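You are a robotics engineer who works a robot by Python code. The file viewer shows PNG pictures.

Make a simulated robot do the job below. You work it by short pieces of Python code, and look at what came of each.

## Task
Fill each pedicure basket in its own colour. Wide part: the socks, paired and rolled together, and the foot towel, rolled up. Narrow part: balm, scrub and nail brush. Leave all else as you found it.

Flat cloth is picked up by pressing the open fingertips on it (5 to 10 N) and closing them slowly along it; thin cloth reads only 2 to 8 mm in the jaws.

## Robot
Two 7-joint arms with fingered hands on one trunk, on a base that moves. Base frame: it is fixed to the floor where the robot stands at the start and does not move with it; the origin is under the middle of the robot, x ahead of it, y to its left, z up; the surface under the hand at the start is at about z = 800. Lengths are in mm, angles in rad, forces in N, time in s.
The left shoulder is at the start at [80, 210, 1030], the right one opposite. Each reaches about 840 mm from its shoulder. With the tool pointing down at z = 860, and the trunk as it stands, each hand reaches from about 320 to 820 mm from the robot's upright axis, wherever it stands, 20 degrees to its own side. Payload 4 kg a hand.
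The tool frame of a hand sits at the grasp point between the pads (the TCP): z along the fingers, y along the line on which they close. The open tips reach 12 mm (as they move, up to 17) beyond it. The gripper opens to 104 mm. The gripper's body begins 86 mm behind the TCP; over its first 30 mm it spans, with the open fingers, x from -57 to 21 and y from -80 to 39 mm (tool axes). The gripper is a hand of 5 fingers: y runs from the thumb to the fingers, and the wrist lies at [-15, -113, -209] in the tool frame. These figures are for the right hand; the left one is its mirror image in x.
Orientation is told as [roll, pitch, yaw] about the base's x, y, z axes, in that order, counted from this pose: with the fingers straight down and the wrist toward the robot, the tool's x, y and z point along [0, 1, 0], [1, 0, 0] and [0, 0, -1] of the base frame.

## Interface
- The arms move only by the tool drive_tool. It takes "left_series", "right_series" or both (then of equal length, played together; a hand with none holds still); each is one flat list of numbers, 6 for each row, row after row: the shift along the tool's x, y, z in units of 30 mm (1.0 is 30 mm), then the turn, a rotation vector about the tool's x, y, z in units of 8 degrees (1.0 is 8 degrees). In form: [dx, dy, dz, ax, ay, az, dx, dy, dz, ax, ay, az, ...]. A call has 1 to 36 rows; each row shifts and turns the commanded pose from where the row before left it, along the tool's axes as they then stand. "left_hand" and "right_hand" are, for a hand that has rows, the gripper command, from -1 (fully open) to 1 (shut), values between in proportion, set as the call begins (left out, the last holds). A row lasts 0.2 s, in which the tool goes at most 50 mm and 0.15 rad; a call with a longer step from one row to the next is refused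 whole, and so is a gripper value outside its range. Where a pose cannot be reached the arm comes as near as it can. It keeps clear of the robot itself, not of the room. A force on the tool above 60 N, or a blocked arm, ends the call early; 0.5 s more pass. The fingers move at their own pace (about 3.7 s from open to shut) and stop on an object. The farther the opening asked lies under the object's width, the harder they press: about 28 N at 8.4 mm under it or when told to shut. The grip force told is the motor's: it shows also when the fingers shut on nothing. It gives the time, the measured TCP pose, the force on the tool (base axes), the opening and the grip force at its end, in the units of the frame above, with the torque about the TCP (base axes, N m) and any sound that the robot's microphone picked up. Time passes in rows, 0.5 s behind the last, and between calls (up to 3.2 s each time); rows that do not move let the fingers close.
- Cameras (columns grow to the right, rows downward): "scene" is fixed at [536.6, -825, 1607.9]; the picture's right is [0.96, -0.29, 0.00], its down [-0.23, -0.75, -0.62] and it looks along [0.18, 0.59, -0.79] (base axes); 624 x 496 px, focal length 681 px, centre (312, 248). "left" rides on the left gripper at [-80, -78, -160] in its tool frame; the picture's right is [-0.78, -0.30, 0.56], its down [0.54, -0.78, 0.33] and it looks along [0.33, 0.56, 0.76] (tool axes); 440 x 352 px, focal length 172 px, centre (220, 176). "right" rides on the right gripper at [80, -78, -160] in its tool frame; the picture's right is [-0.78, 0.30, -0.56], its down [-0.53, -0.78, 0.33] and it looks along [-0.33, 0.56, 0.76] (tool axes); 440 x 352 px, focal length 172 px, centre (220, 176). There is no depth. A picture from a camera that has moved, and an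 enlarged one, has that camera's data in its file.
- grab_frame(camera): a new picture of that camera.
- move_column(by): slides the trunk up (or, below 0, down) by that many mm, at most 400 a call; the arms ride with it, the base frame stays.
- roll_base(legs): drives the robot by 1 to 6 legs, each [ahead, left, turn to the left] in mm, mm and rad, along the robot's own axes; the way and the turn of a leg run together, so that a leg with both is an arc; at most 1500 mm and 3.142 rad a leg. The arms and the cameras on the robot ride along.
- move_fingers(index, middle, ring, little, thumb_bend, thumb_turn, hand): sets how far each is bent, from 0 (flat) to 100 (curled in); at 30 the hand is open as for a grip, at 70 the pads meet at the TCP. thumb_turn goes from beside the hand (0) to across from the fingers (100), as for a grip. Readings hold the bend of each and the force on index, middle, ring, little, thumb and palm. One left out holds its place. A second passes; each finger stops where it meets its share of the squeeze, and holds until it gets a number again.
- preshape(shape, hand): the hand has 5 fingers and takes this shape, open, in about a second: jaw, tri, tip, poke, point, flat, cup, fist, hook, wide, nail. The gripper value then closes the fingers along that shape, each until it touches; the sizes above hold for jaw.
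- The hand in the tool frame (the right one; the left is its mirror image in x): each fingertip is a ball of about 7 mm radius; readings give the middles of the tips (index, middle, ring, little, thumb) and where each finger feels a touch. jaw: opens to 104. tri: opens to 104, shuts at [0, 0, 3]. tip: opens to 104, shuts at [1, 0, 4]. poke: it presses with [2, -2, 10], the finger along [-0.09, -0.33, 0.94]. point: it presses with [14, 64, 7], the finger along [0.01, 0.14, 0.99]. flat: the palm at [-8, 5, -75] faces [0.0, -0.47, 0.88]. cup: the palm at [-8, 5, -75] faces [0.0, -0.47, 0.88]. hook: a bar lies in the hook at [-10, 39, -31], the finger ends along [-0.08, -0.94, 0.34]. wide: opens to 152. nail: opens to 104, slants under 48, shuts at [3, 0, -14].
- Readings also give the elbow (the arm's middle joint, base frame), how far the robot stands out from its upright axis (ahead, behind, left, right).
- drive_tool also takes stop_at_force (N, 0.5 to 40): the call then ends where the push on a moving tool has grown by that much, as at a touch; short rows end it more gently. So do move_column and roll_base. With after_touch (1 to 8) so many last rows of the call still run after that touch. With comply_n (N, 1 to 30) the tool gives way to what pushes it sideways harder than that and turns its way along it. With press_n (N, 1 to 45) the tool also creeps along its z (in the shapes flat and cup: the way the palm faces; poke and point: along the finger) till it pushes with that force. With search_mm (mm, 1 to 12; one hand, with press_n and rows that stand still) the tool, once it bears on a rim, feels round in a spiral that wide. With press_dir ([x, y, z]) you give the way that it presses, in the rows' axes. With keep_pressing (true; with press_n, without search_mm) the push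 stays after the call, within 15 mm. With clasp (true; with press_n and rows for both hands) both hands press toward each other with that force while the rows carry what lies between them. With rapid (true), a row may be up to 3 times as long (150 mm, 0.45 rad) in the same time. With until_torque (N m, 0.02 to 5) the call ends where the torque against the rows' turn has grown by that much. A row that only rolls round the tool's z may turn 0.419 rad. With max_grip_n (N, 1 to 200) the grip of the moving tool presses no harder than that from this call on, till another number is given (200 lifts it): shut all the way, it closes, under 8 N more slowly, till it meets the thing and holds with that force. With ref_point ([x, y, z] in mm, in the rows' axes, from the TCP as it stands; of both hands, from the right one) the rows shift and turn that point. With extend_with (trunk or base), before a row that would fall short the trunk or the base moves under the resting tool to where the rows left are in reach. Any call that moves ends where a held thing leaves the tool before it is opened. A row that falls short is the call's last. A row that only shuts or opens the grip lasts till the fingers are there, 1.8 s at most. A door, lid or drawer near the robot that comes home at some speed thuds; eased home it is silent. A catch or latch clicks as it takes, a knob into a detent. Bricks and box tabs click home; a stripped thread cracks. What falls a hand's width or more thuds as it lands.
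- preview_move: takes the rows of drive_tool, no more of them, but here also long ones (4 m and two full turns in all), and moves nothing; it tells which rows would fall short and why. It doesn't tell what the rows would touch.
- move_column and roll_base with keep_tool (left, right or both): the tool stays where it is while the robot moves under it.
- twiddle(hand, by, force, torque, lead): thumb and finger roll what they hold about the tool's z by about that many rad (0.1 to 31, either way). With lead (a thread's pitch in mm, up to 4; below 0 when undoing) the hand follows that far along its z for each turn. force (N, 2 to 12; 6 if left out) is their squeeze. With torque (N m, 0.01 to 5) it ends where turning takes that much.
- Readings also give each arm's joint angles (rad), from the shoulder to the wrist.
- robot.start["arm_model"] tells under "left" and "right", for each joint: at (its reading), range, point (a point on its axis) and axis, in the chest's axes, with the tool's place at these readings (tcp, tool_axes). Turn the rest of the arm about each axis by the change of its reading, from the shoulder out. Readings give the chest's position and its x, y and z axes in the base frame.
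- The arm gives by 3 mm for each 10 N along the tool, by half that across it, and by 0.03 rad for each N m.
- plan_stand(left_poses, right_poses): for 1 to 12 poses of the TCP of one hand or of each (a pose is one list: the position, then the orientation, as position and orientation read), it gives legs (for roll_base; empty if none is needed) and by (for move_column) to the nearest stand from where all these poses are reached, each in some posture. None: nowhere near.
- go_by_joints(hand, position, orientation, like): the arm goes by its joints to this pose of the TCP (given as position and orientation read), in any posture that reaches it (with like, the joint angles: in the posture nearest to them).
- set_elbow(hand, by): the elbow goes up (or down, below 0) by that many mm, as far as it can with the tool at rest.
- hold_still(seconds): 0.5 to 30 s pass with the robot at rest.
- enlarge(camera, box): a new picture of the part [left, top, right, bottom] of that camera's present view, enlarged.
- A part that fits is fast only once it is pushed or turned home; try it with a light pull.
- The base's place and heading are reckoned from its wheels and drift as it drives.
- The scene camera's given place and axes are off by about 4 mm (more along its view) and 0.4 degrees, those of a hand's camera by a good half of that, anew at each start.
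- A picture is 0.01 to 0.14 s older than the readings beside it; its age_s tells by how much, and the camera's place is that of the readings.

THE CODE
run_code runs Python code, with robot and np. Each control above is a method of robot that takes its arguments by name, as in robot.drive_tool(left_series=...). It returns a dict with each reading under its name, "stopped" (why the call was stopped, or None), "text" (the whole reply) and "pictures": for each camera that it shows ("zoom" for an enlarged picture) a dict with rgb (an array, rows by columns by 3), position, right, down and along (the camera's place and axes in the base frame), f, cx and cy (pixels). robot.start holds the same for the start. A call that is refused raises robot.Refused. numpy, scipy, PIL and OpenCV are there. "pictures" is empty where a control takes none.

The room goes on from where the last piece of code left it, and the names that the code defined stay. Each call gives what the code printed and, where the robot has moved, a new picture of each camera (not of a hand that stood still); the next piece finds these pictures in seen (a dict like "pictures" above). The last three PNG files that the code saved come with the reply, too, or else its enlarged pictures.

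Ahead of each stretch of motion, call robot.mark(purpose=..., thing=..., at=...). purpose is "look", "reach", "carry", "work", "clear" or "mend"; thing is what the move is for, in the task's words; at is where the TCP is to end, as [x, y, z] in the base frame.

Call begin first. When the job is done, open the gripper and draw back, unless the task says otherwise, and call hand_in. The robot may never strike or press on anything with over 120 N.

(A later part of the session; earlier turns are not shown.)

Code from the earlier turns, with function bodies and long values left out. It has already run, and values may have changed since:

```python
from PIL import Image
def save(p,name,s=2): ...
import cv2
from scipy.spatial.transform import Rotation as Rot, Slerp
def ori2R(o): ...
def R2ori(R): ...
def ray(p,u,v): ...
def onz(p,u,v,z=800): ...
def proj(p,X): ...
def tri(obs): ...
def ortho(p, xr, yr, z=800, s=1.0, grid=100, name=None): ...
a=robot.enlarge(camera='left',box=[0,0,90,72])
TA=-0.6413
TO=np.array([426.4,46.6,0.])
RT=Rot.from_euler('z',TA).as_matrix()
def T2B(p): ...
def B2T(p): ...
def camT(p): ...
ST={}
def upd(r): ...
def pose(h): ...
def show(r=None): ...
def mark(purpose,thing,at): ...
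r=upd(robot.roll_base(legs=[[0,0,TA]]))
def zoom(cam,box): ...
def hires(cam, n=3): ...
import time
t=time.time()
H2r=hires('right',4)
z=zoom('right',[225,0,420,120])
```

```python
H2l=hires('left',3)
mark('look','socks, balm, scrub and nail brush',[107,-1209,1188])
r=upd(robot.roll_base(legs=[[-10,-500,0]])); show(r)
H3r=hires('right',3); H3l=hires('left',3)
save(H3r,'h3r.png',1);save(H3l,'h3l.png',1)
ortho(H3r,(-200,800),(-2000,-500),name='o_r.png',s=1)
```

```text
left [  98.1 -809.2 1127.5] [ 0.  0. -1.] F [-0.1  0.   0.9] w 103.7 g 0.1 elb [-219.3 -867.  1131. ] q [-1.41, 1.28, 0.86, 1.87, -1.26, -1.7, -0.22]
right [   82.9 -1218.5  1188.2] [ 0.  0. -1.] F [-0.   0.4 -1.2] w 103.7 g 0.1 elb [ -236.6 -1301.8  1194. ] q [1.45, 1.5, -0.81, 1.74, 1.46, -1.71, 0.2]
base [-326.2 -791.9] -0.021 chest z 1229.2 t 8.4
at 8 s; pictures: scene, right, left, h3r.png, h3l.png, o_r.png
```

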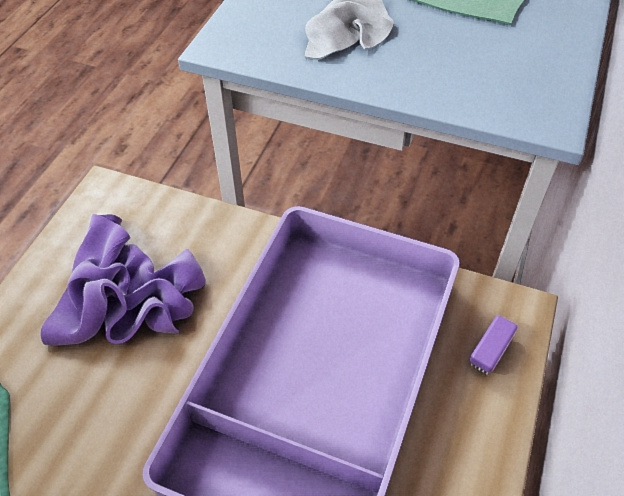

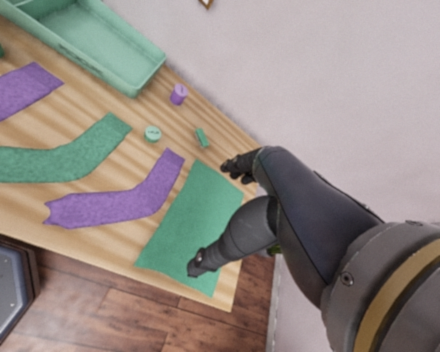

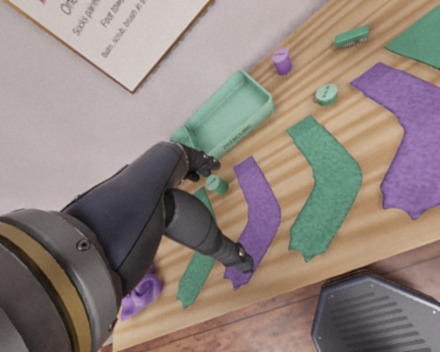

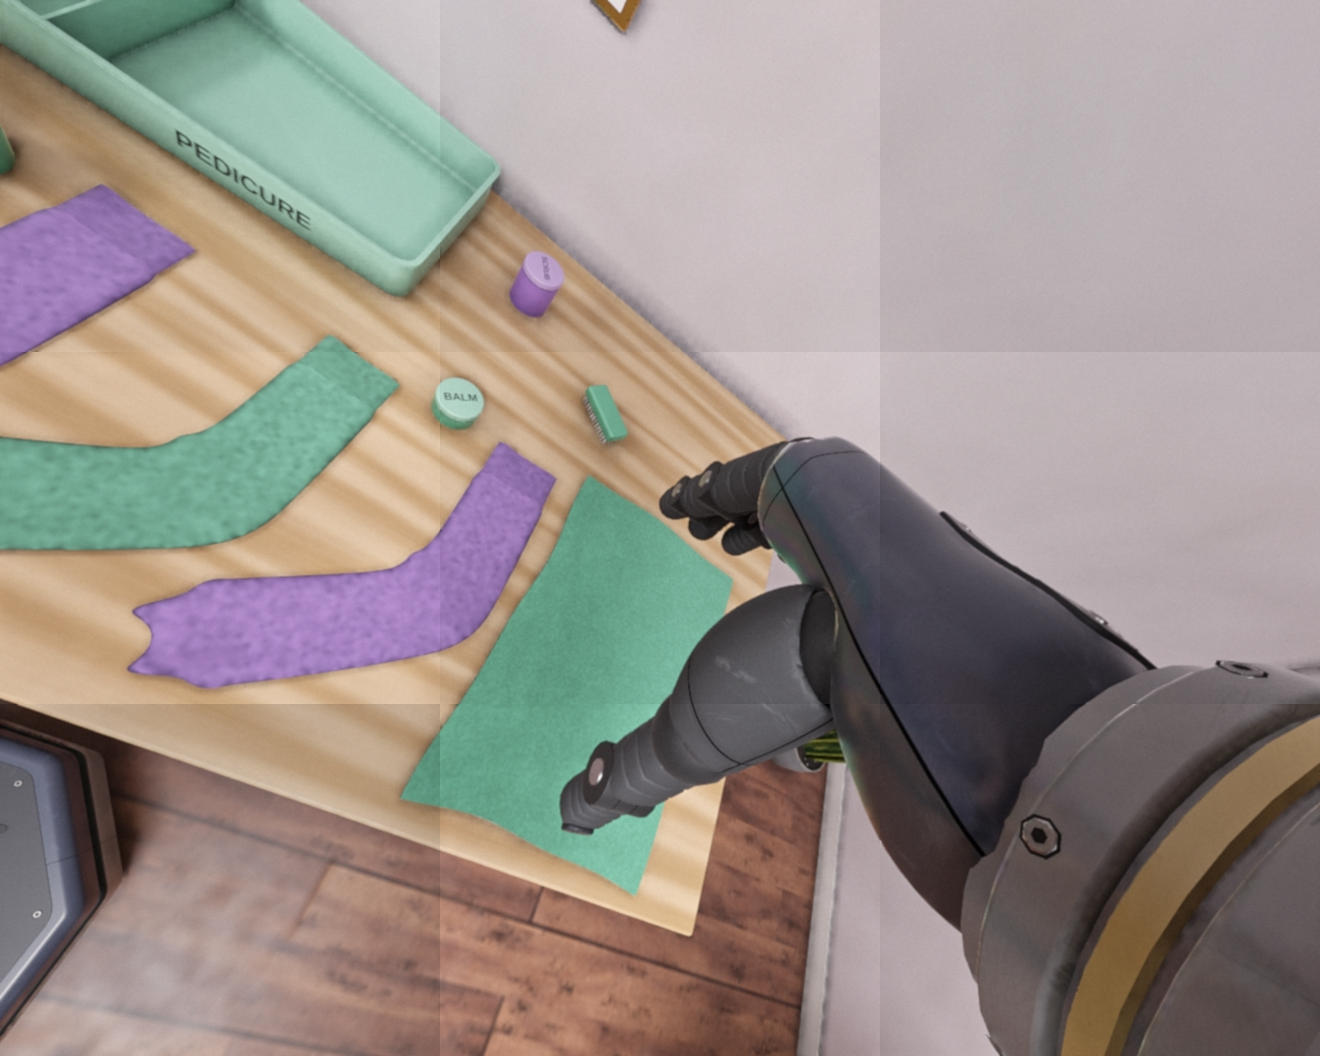

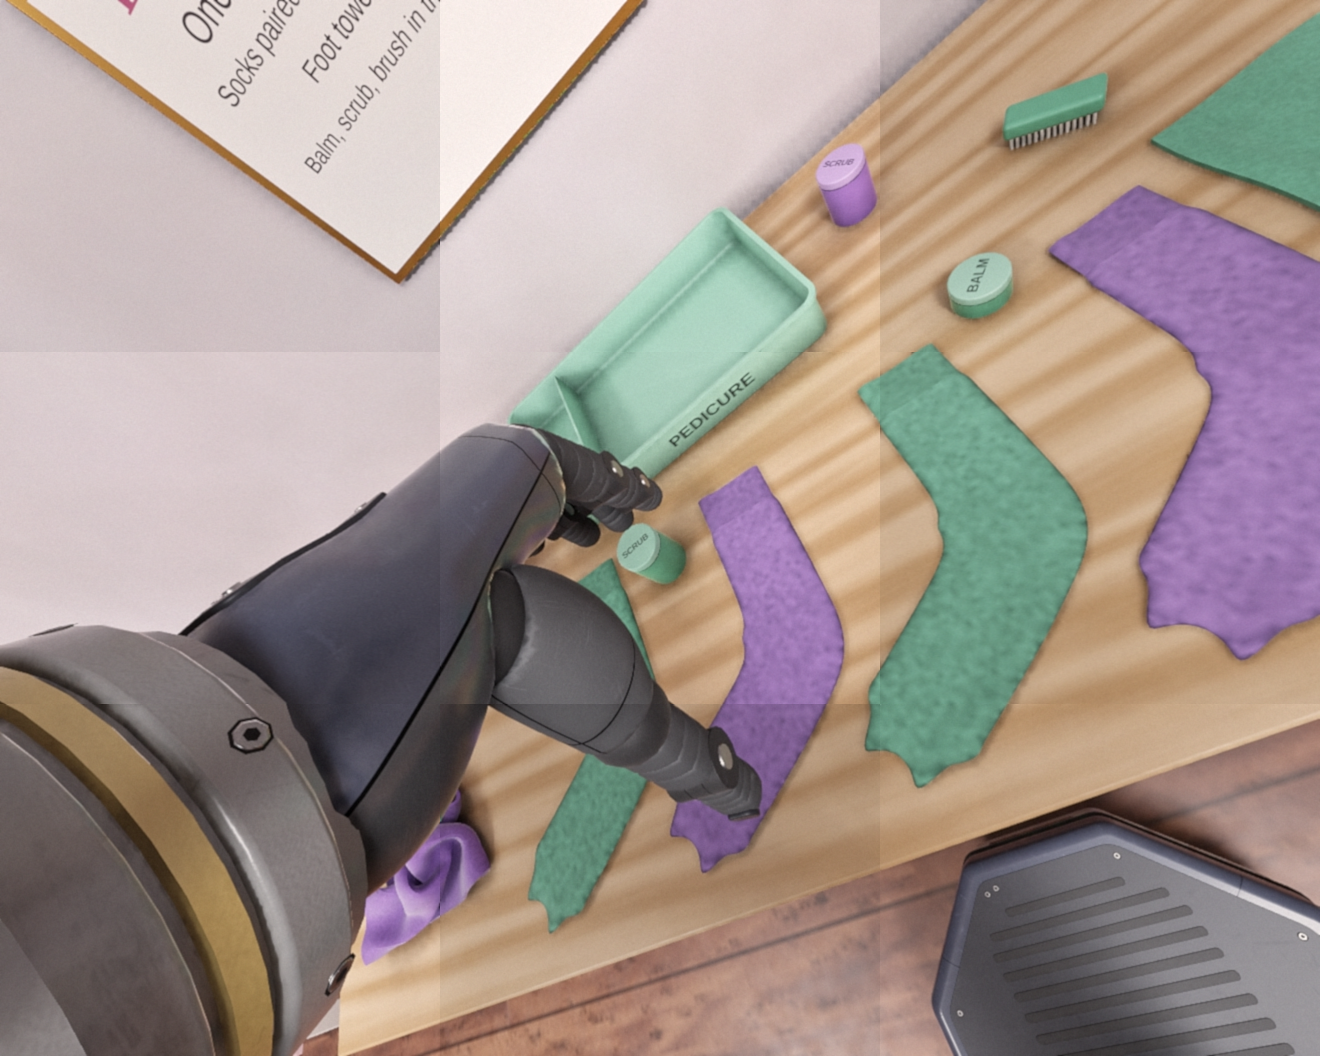

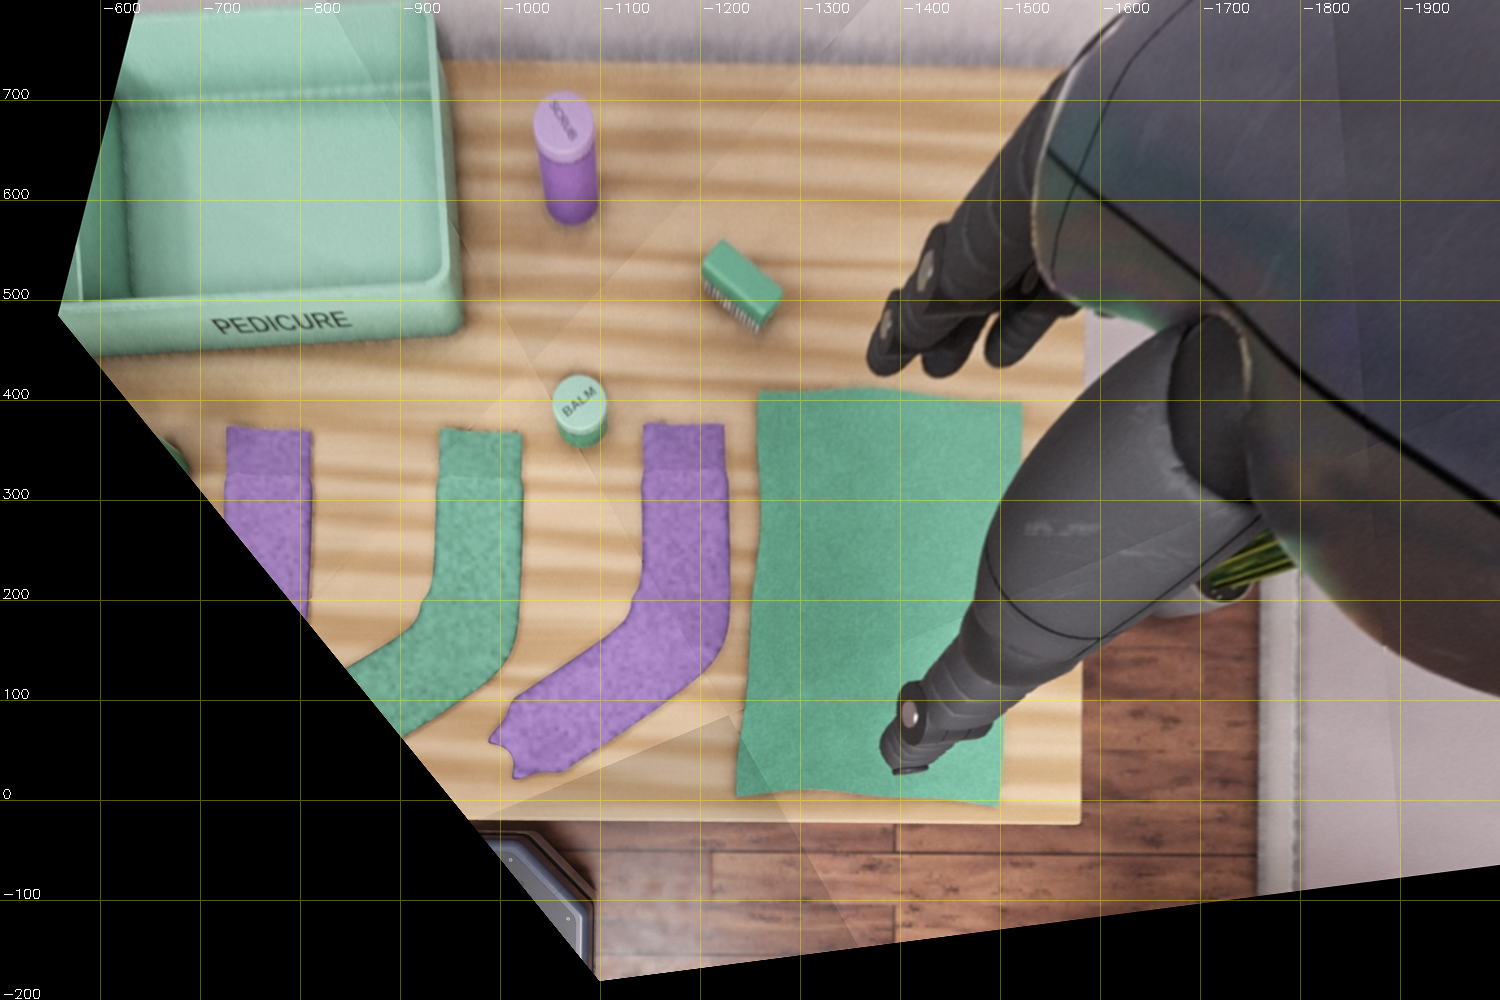

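```python
ortho(H3l,(-100,800),(-1650,50),name='o_l.png',s=0.9)
ortho(H2l,(-100,800),(-1000,50),name='o_l2.png',s=1)
save(H2l,'h2l.png',1)
```

```text
at 8 s; pictures: o_l.png, o_l2.png, h2l.png
```

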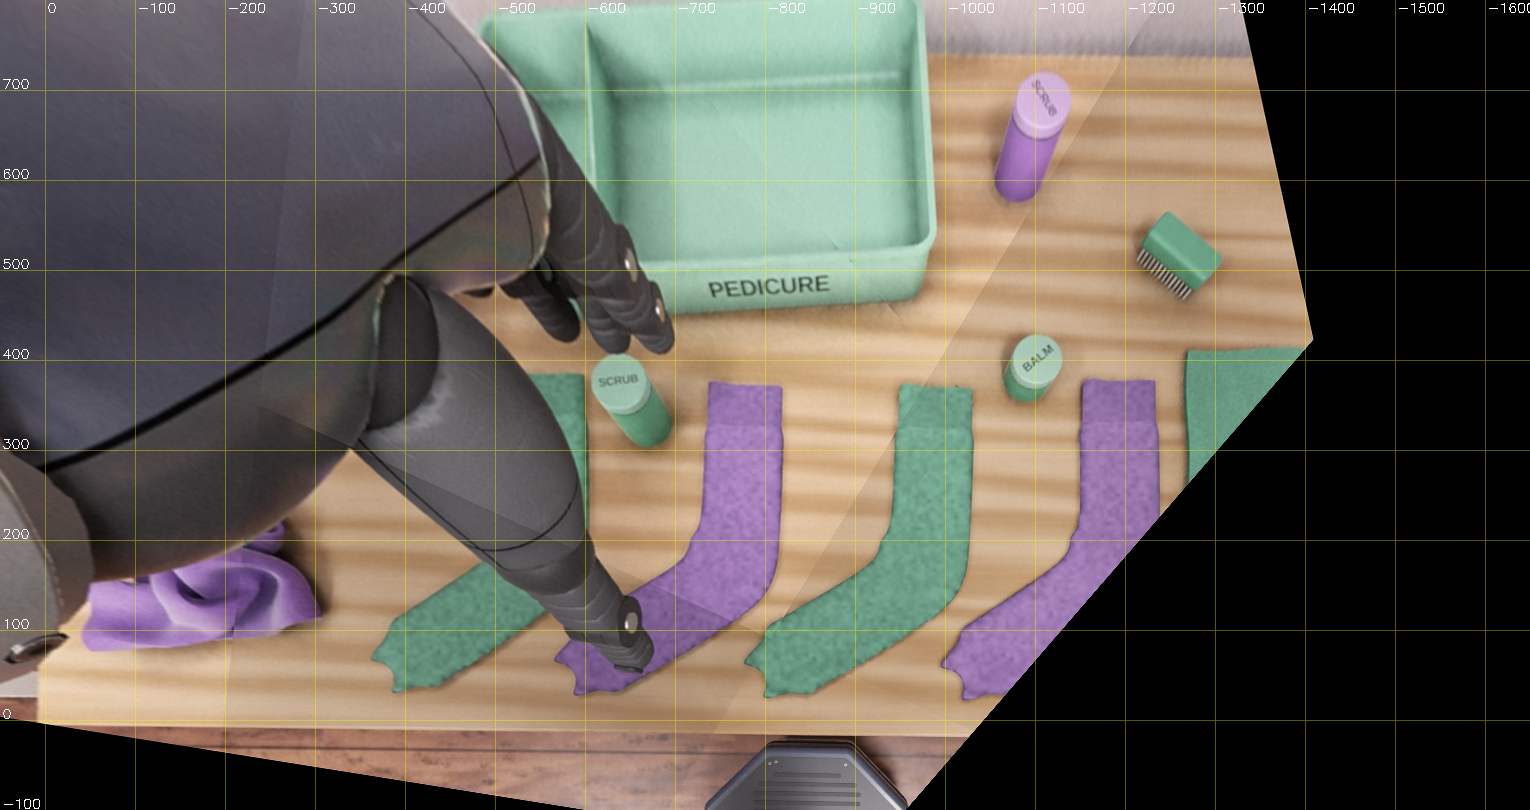

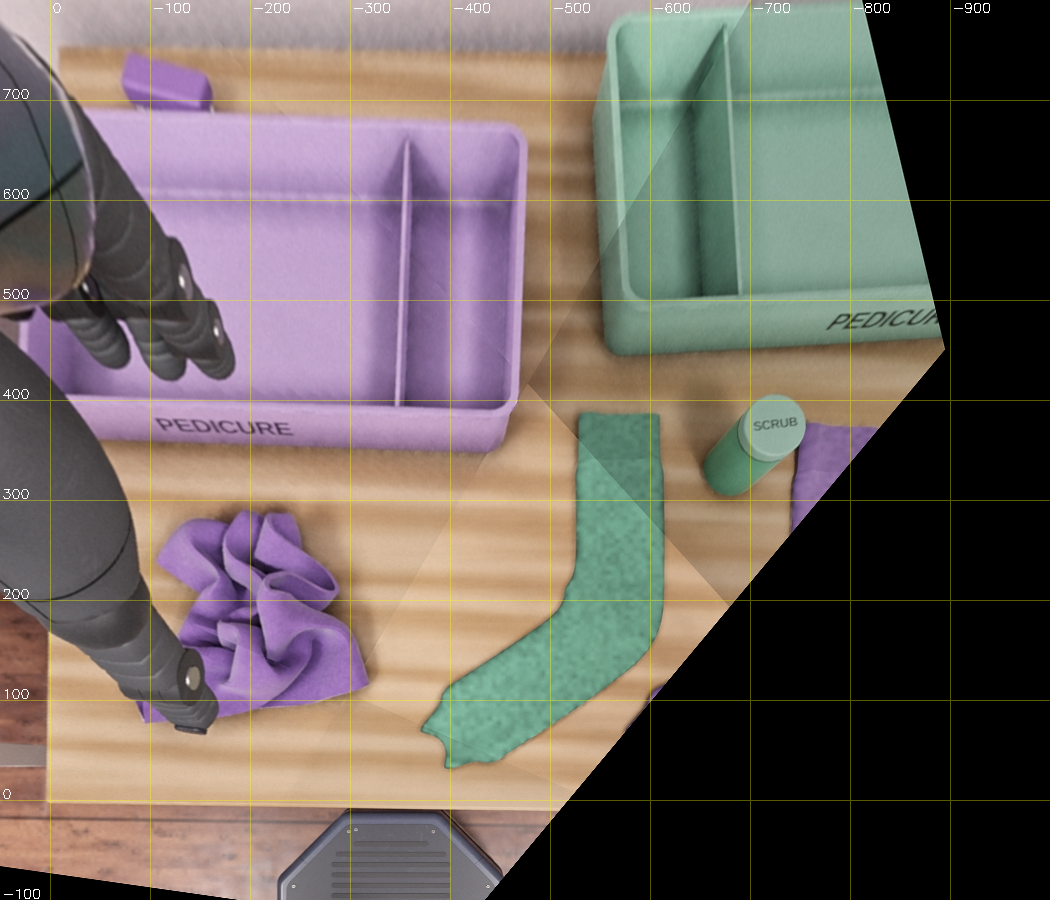

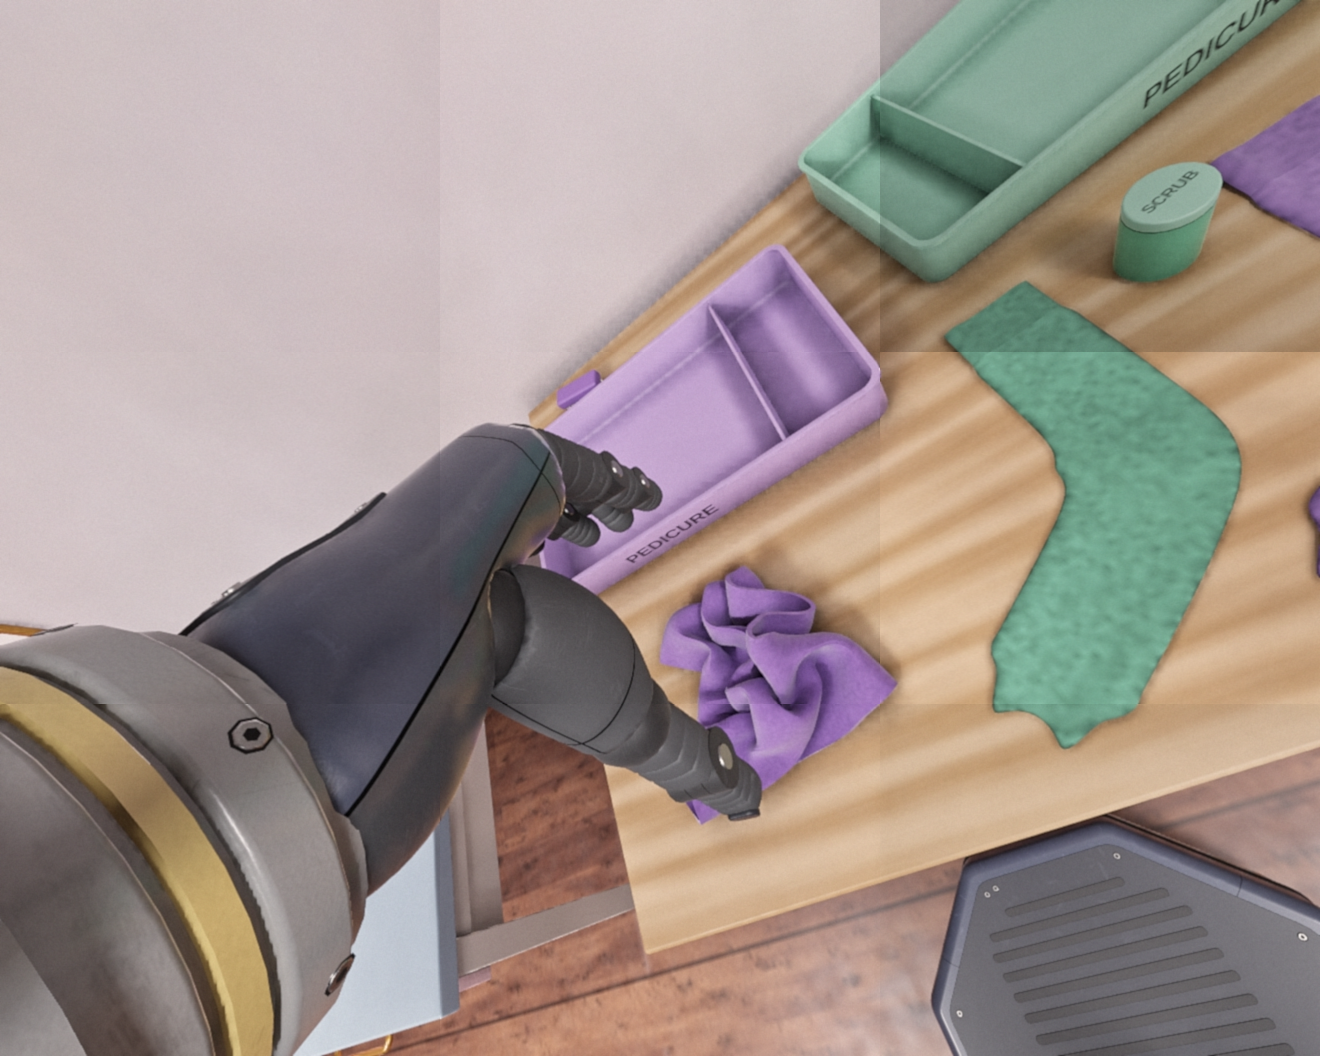

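```python
k=4/4
print('g scrub',tri([(H3l,638,546),(H2r,695,645),(H2l,1171,193)]))
print('g balm',tri([(H3r,459,399),(H3l,980,279)]))
print('p scrub',tri([(H3r,543,270),(H3l,842,165)]))
def crop(p,box,s):
    im=Image.fromarray(p['rgb']).crop(box); return np.array(im.resize((int(im.width*s),int(im.height*s)),Image.BICUBIC))
zb1=zoom('right',[165,105,238,163.4]); zb2=zoom('left',[312,8,385,66.4])
Image.fromarray(np.hstack([crop(zb1,(0,0,440,352),2),crop(zb2,(0,0,440,352),2)])).save('a.png')
print('green rim RF',tri([(H3r,412,266),(H3l,815,290)]),'RB',tri([(H3r,499,167),(H3l,723,208)]))
print('div back',tri([(H3l,557,377),(H2r,811,383),(H2l,873,96)]),'div front',tri([(H2r,731,533),(H2l,1025,166)]))
print('p div back',tri([(H2r,509,218),(H2l,711,305)]),'p div front',tri([(H2r,286,347),(H2l,786,438)]))
for h in ['left','right']: print(h,robot.start['arm_model'][h]['range'])
```

```text
g scrub (array([ 324.9, -673.4,  868.9]), [1.8583472901524034, 3.524522712000033, 2.4418643310672508])
g balm (array([  364.8, -1082.8,   842.4]), [0.3063509017471042, 0.30635090174729485])
p scrub (array([  571.8, -1073. ,   882.5]), [0.5425155283896993, 0.5425155283896054])
green rim RF (array([ 451.5, -971.4,  877.1]), [0.502510974852286, 0.5025109748520035]) RB (array([ 673.1, -958.5,  881.3]), [2.552502715028945, 2.5525027150290676])
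div back (array([ 682. , -635.5,  858.7]), [3.578214531030411, 5.228176793950056, 3.0582266512372382]) div front (array([ 439.2, -646.3,  868.2]), [0.01680853858147743, 0.016808538581573735])
p div back (array([ 564.9, -362.8,  875.5]), [1.3412908714607499, 1.3412908714608829]) p div front (array([ 341. , -353.7,  872.1]), [0.5681924783147717, 0.5681924783148443])
left [[-1.8675, 1.8675], [-1.15192, 2.16421], [-2.56563, 2.56563], [0.03491, 2.56563], [-2.86234, 2.86234], [-2.00713, 2.00713], [-3.00197, 3.00197]]
right [[-1.8675, 1.8675], [-1.15192, 2.16421], [-2.56563, 2.56563], [0.03491, 2.56563], [-2.86234, 2.86234], [-2.00713, 2.00713], [-3.00197, 3.00197]]
at 8 s; pictures: a.png
```

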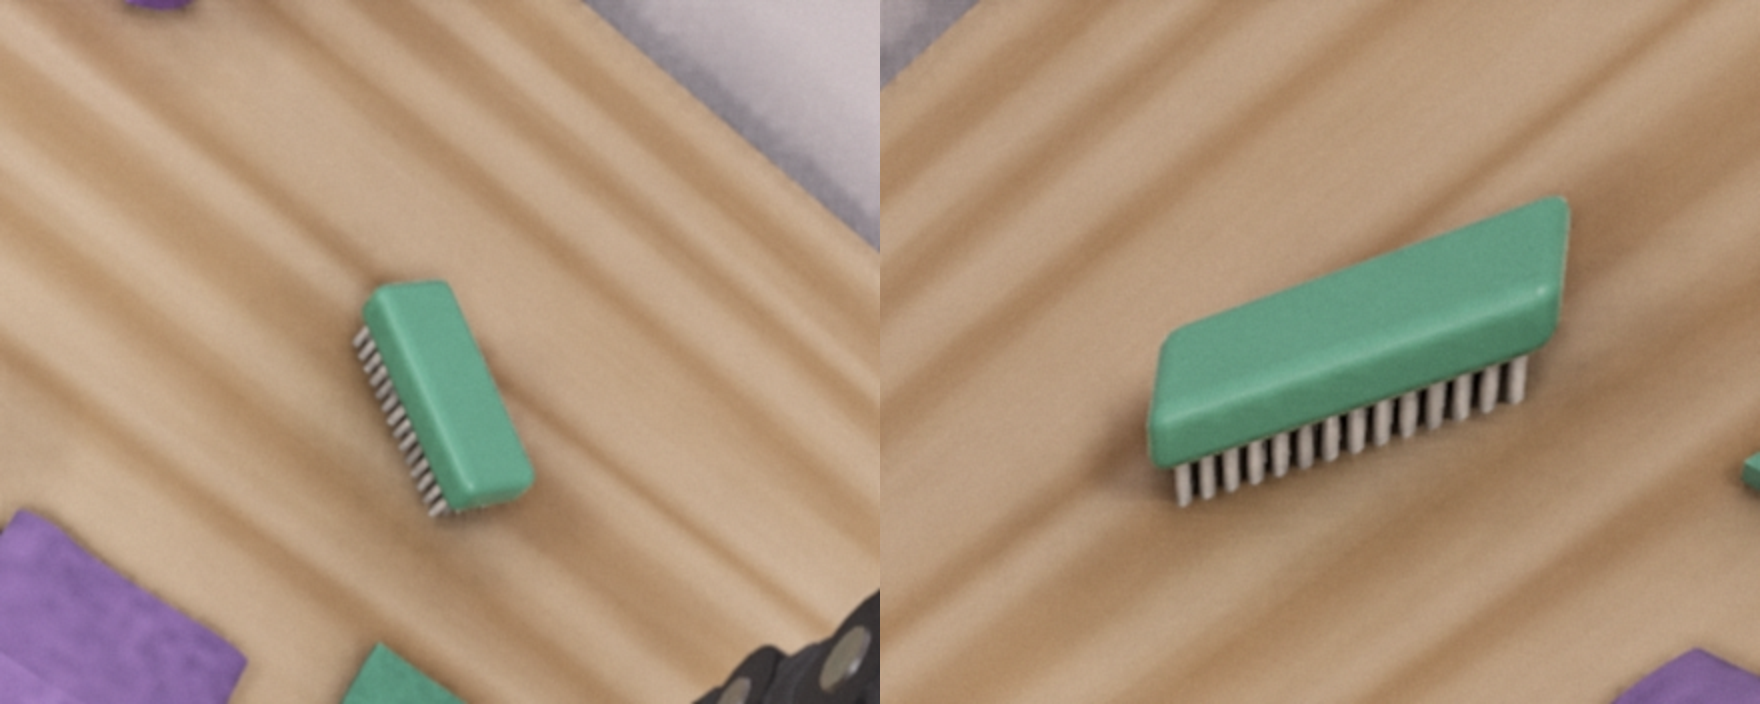

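```python
def mask(p,col):
    hsv=cv2.cvtColor(cv2.GaussianBlur(p['rgb'].astype(np.uint8),(0,0),1.0),cv2.COLOR_RGB2HSV).astype(int)
    h,s,v=hsv[...,0],hsv[...,1],hsv[...,2]
    if col=='g': m=(h>55)&(h<95)&(s>45)&(v>40)
    else: m=(h>125)&(h<155)&(s>55)&(v>50)
    return m.astype(np.uint8)
pts={'p2cuffL':[(H3r,500,442),(H3l,1050,249)],'p2cuffR':[(H3r,556,480),(H3l,1139,185)],
'g2cuffL':[(H3r,331,335),(H3l,858,394),(H2r,929,789)],'g2cuffR':[(H3r,399,385),(H3l,932,344)],
'p1cuffL':[(H3r,102,185),(H3l,699,500),(H2r,760,676)],'p1cuffR':[(H3r,195,250),(H3l,755,466),(H2r,824,722)],
'p2toeA':[(H3r,132,611),(H3l,1150,626),(H2r,868,1140)],'p2toeB':[(H3r,127,669),(H3l,1243,659),(H2r,878,1202)],
'towel':[(H3r,588,477),(H3l,1151,142)],
'g1cuffL':[(H2r,543,523),(H2l,946,340)],'g1cuffR':[(H2r,629,580),(H2l,1026,281),(H3l,611,559)]}
for k,o in pts.items(): print(k,tri(o[:2])[0],np.round(tri(o[:2])[1],1),[onz(*x,802)[:2] for x in o])
for p in [H2l,H2r,H3l,H3r]: print(p['position'],p['f'],p['cx'])
# fingertips drawn into the pictures
ims=[]
for h,p in(('left',H3l),('right',H3r)):
    P,R=pose(h); im=p['rgb'].copy()
    for t in ST[h+'_fingertips']:
        X=P+R@np.array(t); uv=proj(p,X); rad=7*p['f']/((X-p['position'])@p['along'])
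        cv2.circle(im,(int(uv[0]),int(uv[1])),int(rad),(255,255,0),1)
    ims.append(cv2.resize(im[430:870,500:820],None,fx=2.5,fy=2.5,interpolation=cv2.INTER_CUBIC))
Image.fromarray(np.hstack(ims)).save('a.png')
```

```text
p2cuffL [  360.4 -1142.8   822.7] [0.1 0.1] [array([  374.4, -1143. ]), array([  375.6, -1154.1])]
p2cuffR [  363.4 -1220.8   817.3] [0.9 0.9] [array([  372.6, -1223.2]), array([  375.8, -1231.9])]
g2cuffL [ 360.1 -946.7  815.3] [1.5 1.5] [array([ 370.8, -941.5]), array([ 367.8, -948.4]), array([ 373.4, -952.6])]
g2cuffR [  353.2 -1025.    818.8] [0.1 0.1] [array([  364.3, -1021.4]), array([  365.1, -1029.9])]
p1cuffL [ 354.1 -748.8  830.4] [1.1 1.1] [array([ 371.7, -728.2]), array([ 376.5, -739.7]), array([ 374.6, -741. ])]
p1cuffR [ 357.4 -819.8  817.7] [0.4 0.4] [array([ 367.3, -810.6]), array([ 369.3, -817.4]), array([ 371.1, -817.4])]
p2toeA [  58.5 -991.8  815. ] [1.3 1.3] [array([  58.4, -988.2]), array([  60.9, -994.7]), array([  61.9, -995.1])]
p2toeB [   22.1 -1015.7   816.8] [0.5 0.5] [array([   22. , -1012.3]), array([   22.8, -1019.8]), array([   25.6, -1019.7])]
towel [  394.5 -1254.7   816.4] [0.7 0.7] [array([  404.1, -1257.9]), array([  407. , -1266.2])]
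g1cuffL [ 370.2 -522.5  818.2] [1.5 1.5] [array([ 382.5, -518.9]), array([ 379.8, -527.3])]
g1cuffR [ 371.6 -600.1  819.1] [0.1 0.1] [array([ 382.7, -599.2]), array([ 383.7, -608.1]), array([ 381.9, -598. ])]
[  37.1 -380.  1287.1] 514.8 660.0
[  30.3 -628.8 1347.9] 686.4 880.0
[  18.3 -888.4 1287.3] 514.8 660.0
[    7.3 -1137.1  1347.9] 514.8 660.0
at 8 s; pictures: a.png
```

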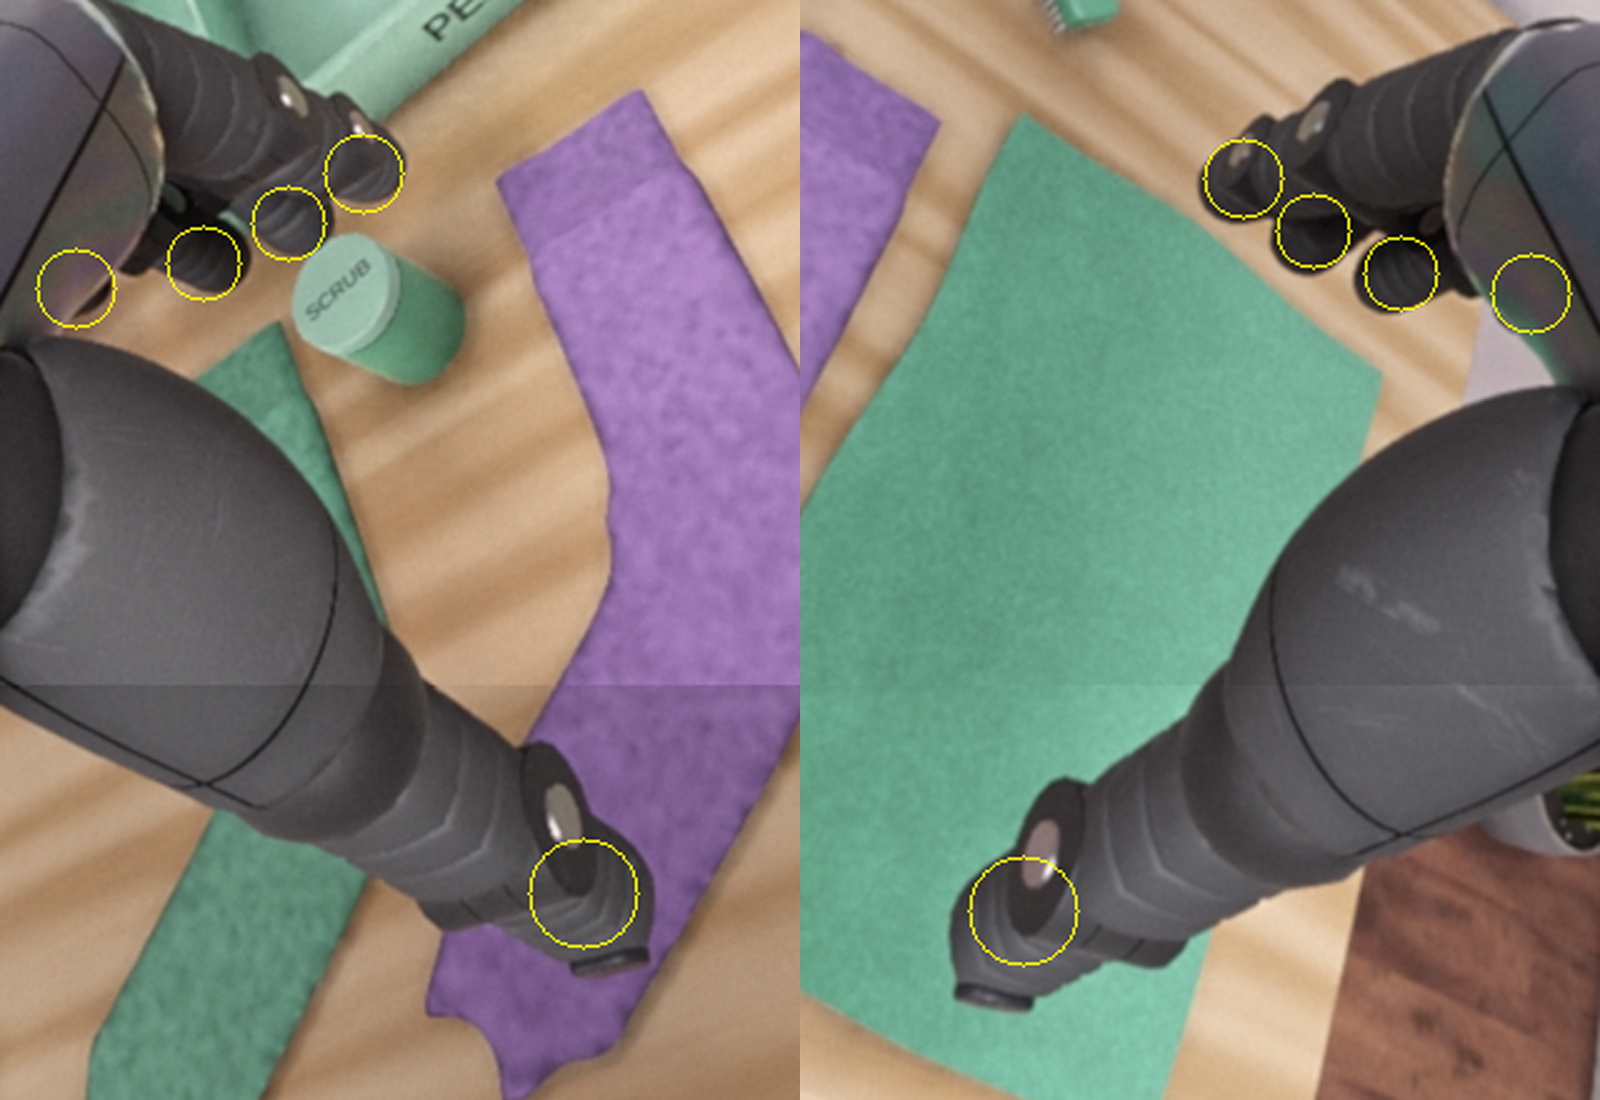

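```python
a=ortho(H2r,(300,720),(-720,-320),z=877,s=2,grid=50); b=ortho(H2l,(300,720),(-720,-320),z=877,s=2,grid=50)
Image.fromarray(np.hstack([a,b])).save('a.png')
a=ortho(H3r,(300,620),(-1320,-1020),z=842,s=2.5,grid=50); b=ortho(H3l,(300,620),(-1320,-1020),z=842,s=2.5,grid=50)
Image.fromarray(np.hstack([a,b])).save('b.png')
for n,o in {'nearL':[(zb1,383/2,293/2),(zb2,(1168-880)/2,412/2)],'nearR':[(zb1,466/2,492/2),(zb2,(1543-880)/2,289/2)],'farR':[(zb1,531/2,472/2),(zb2,(1566-880)/2,199/2)],'farL':[(zb1,444/2,282/2),(zb2,(1170-880)/2,334/2)],'bristle':[(zb1,433/2,515/2),(zb2,(1516-880)/2,402/2)]}.items(): print(n,tri(o))
```

```text
nearL (array([  494.6, -1198.9,   844.6]), [0.10155243695309851, 0.10155243695329544])
nearR (array([  449.9, -1253. ,   841.9]), [1.237129519664439, 1.237129519664314])
farR (array([  466.4, -1268.4,   846.4]), [1.167577186318326, 1.1675771863185325])
farL (array([  516.2, -1214.5,   843.9]), [0.011505298052207603, 0.01150529805236125])
bristle (array([  455.6, -1252.8,   814. ]), [0.1624907884084858, 0.16249078840855977])
at 8 s; pictures: a.png, b.png
```

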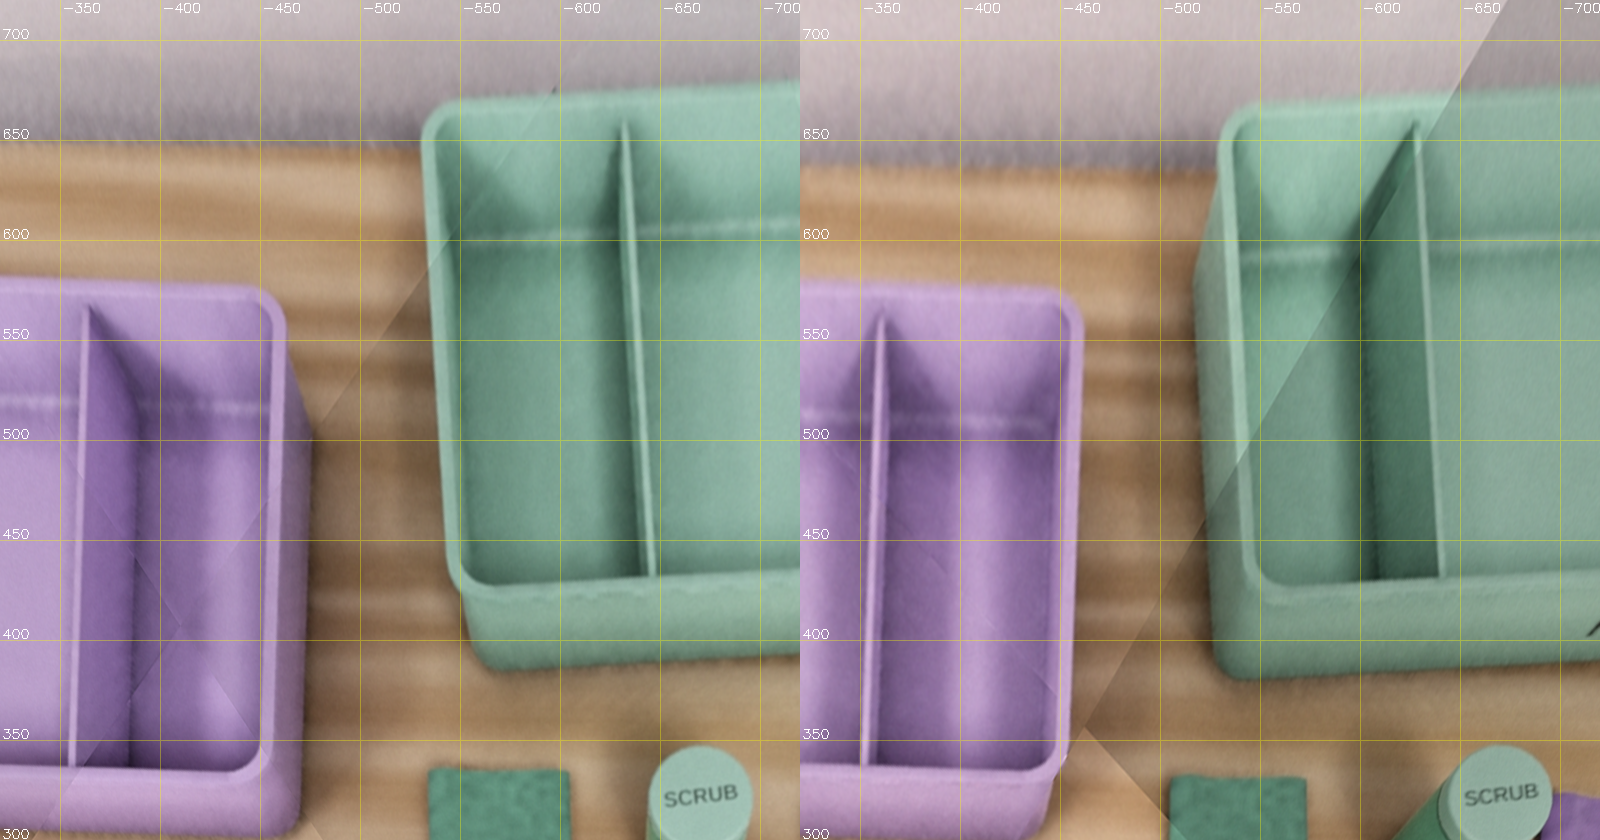

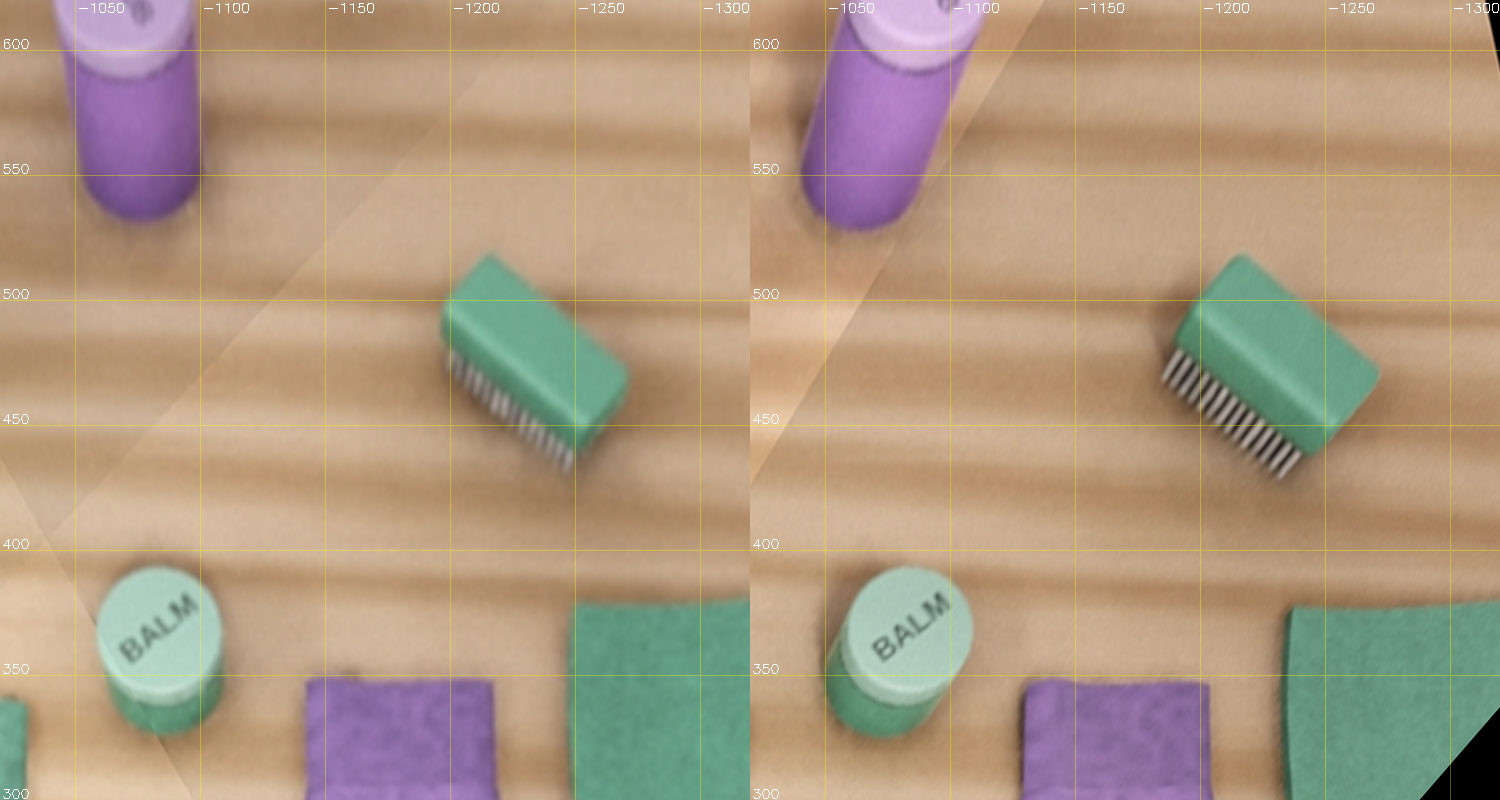

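```python
ZT=812.
def O(roll=0,pitch=0,yaw=0): return ori2R(np.radians([roll,pitch,yaw]))   # pitch<0: fingers point away
def rows_from(p0,R_0,seq):
    out=[];p,R=np.array(p0,float),R_0
    for q,Q in seq:
        out+=list(R.T@(np.array(q)-p)/30)+list(Rot.from_matrix(R.T@Q).as_rotvec()/np.radians(8)); p,R=np.array(q,float),Q
    return [float(x) for x in out]
def curve(wps,blend=40):
    # dense path through waypoints (pos,R), corners rounded; returns positions, rotations, cost coordinate
    P=np.array([w[0] for w in wps],float);Rs=Rot.from_matrix([w[1] for w in wps])
    seg=[max(np.linalg.norm(P[i+1]-P[i]),(Rs[i].inv()*Rs[i+1]).magnitude()*333,1e-3) for i in range(len(P)-1)]
    s=np.r_[0,np.cumsum(seg)];L=s[-1];t=np.linspace(0,L,max(int(L),20))
    X=np.stack([np.interp(t,s,P[:,k]) for k in range(3)],1);Q=Slerp(s,Rs)(np.clip(t,0,L)).as_quat()
    for i in range(1,len(Q)):
        if Q[i]@Q[i-1]<0:Q[i]*=-1
    if blend and len(wps)>2:
        X2=X.copy();Q2=Q.copy();n=len(t);b=int(blend*n/L)
        for i in range(n):
            w=min(b,i,n-1-i); X2[i]=X[i-w:i+w+1].mean(0);Q2[i]=Q[i-w:i+w+1].mean(0)
        X,Q=X2,Q2
    Rr=Rot.from_quat(Q)
    c=np.r_[0,np.cumsum(np.maximum(np.linalg.norm(np.diff(X,axis=0),axis=1),(Rr[:-1].inv()*Rr[1:]).magnitude()*333)+1e-9)]
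    return X,Rr,c
def sample(cv,n,ease=True):
    X,Rr,c=cv
    if ease and n>=5:
        w=np.ones(n);w[0]=.5;w[-1]=.35;w[-2]=.7
    else: w=np.ones(n)
    f=np.cumsum(w)/w.sum()*c[-1]; f=np.clip(f,0,c[-1])
    return list(zip(np.stack([np.interp(f,c,X[:,k]) for k in range(3)],1),Slerp(c,Rr)(f).as_matrix()))
CMD={}
def start_pose(h,cmd=False):
    return CMD[h] if cmd and h in CMD else pose(h)
def go(left=None,right=None,step=42,blend=40,hold=0,n=None,prev=False,cmd=False,quiet=False,ease=True,**kw):
    W={h:w for h,w in(('left',left),('right',right)) if w is not None}
    cv={h:curve([start_pose(h,cmd)]+list(w),blend) for h,w in W.items()}
    L=max(c[2][-1] for c in cv.values())
    if n is None:
        n=max(1,int(np.ceil(L/step)))
        if ease and n>=4: n=int(np.ceil(L/step+1.45))
    a={}
    for h in W: a[h+'_series']=rows_from(*start_pose(h,cmd),sample(cv[h],n,ease))+[0.]*6*hold
    if prev:
        r=robot.preview_move(**a); print(n,'rows:',r['text']); return r
    r=upd(robot.drive_tool(**a,**kw))
    for h in W: CMD[h]=(np.array(W[h][-1][0],float),W[h][-1][1]) if not r['stopped'] else pose(h)
    if not quiet: show(r)
    elif r['stopped']: print('STOPPED',r['stopped'])
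    return r
def gv(w): return float(np.clip(1-2*w/104,-1,1))
def base():
    x,y,t=ST['robot x, y, heading']; b=B2T([x,y,0]); return b[0],b[1],t-TA
def drive_to(u,v,th=0,**kw):
    bu,bv,bt=base(); d=Rot.from_euler('z',-bt).as_matrix()@np.array([u-bu,v-bv,0]); dt=th-bt
    if abs(dt)>1e-4:
        d=Rot.from_euler('z',-dt/2).as_matrix()@d*(dt/2)/np.sin(dt/2)
    r=upd(robot.roll_base(legs=[[float(d[0]),float(d[1]),float(dt)]],**kw)); CMD.clear(); show(r); return r
AM=robot.start['arm_model']
def fk(h,q):
    m=AM[h];R=np.eye(3);t=np.zeros(3);pts=[]
    for i in range(7):
        a=np.array(m['axis'][i]);p=np.array(m['point'][i]);pts.append(R@p+t)
        Ri=Rot.from_rotvec(a/np.linalg.norm(a)*(q[i]-m['at'][i])).as_matrix()
        t=R@(p-Ri@p)+t;R=R@Ri
    return R@np.array(m['tcp'])+t,R@np.array(m['tool_axes']).T,pts
from scipy.optimize import least_squares
def ik(h,p,R,st,q0=None):
    # st=(u,v,heading,chest z)
    Rb=Rot.from_euler('z',st[2]).as_matrix();pl=Rb.T@(np.array(p)-[st[0]+2,st[1],st[3]]);Rl=Rb.T@R
    q0=np.array(ST[h+'_joint angles'] if q0 is None else q0);rg=np.array(AM[h]['range'])
    def f(q):
        a,B,_=fk(h,q);return np.r_[a-pl,300*Rot.from_matrix(Rl.T@B).as_rotvec(),1.0*(q-q0)]
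    s=least_squares(f,np.clip(q0,rg[:,0]+.06,rg[:,1]-.06),bounds=(rg[:,0]+.05,rg[:,1]-.05),max_nfev=60)
    return s.x,np.linalg.norm(s.fun[:6]),Rb@fk(h,s.x)[2][3]+[st[0],st[1],st[3]]
for h in['left','right']:
    a,B,pts=fk(h,ST[h+'_joint angles']);print(a,np.array(pts))
def PS(h,p,R): return [float(x) for x in list(T2B(p))+list(R2ori(RT@R))]
print(robot.plan_stand(left_poses=[PS('left',[655,-110,830],O())])['text'])
print(robot.plan_stand(left_poses=[PS('left',[610,-590,835],O())],right_poses=[PS('right',[572,-1073,865],O())])['text'])
```

```text
[ 424.8   -2.3 -100.4] [[ 78.1 212.3  69.8]
 [ 78.2 212.1  -0.2]
 [ 92.3 127.  -25.9]
 [109.7 -70.3 -98.4]
 [169.1 -31.1 -30.9]
 [311.1  13.  108.7]
 [353.3  12.9  52.9]]
[ 416.7 -411.3  -36.9] [[  78.1 -207.7   70.7]
 [  78.2 -207.9    0.7]
 [  89.1 -297.    -5.8]
 [ 100.2 -505.7  -34.6]
 [ 161.8 -466.9   31. ]
 [ 303.1 -425.7  172.3]
 [ 345.3 -425.8  116.4]]
legs: [[300.0, 375.0, 0.0], [0.0, 0.0, -0.262]]
by: -100.0
legs: [[300.0, 0.0, 0.0]]
by: 0.0
at 8 s; pictures: scene
```

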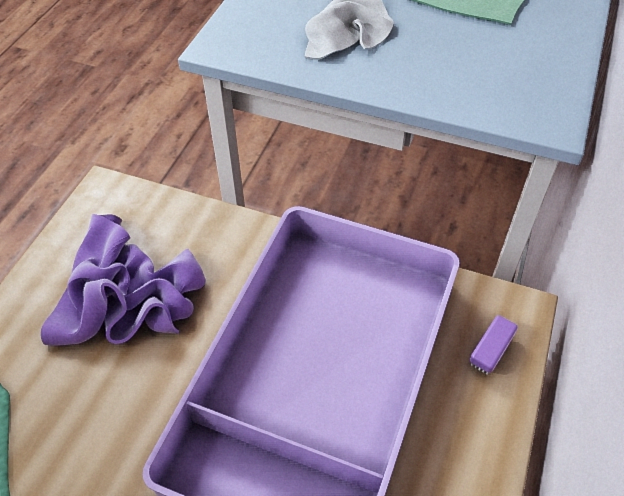

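```python
def prev_long(h,wps):
    r=robot.preview_move(**{h+'_series':rows_from(*pose(h),wps)}); return r
bu,bv,bt=base()
for z in [700,850,1000]:
    wps=[([bu+400,bv-200,z+50],O(0,0,60)),([bu+300,bv-20,z],O(0,0,90))]+[([bu+d,bv-20,z],O(0,0,90)) for d in range(280,0,-20)]
    r=prev_long('right',wps); print(z,r['text'])
print(r.keys())
```

```text
700 right hand would fall short: row 8, 9, 10, 11, 12, 13, 14, 15, 16 (row 8: joint 3 at its end (1 is at the shoulder); short by 5.0 mm and 0.0 rad; another posture of the arm reaches the last pose; with extend_with the robot looks for a place from which the rows are in reach)
right fingertips at the last pose, as now bent (base frame): [[-274.0, -370.0, 696.0], [-260.0, -379.0, 695.0], [-246.0, -389.0, 699.0], [-236.0, -400.0, 718.0], [-339.0, -467.0, 698.0]]
850 right hand would fall short: row 11, 12, 13, 14, 15, 16 (row 11: the arm would meet the other arm; short by 21.0 mm and 0.0 rad; another posture of the arm reaches the last pose; with extend_with the robot looks for a place from which the rows are in reach)
right fingertips at the last pose, as now bent (base frame): [[-274.0, -369.0, 846.0], [-260.0, -379.0, 845.0], [-246.0, -389.0, 849.0], [-235.0, -399.0, 868.0], [-339.0, -467.0, 848.0]]
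1000 right hand would fall short: row 8, 9, 10, 11, 12, 13, 14, 15, 16 (row 8: the arm would meet the other arm; short by 11.0 mm and 0.0 rad; the last pose is in reach with the trunk moved by 150.0 mm; with extend_with the robot looks for a place from which the rows are in reach)
right fingertips at the last pose, as now bent (base frame): [[-274.0, -369.0, 996.0], [-260.0, -378.0, 995.0], [-246.0, -388.0, 999.0], [-235.0, -399.0, 1018.0], [-339.0, -466.0, 998.0]]
dict_keys(['stopped', 'text', 'right hand would fall short', 'right fingertips at the last pose, as now bent (base frame)', 'pictures'])
at 8 s; pictures: scene
```

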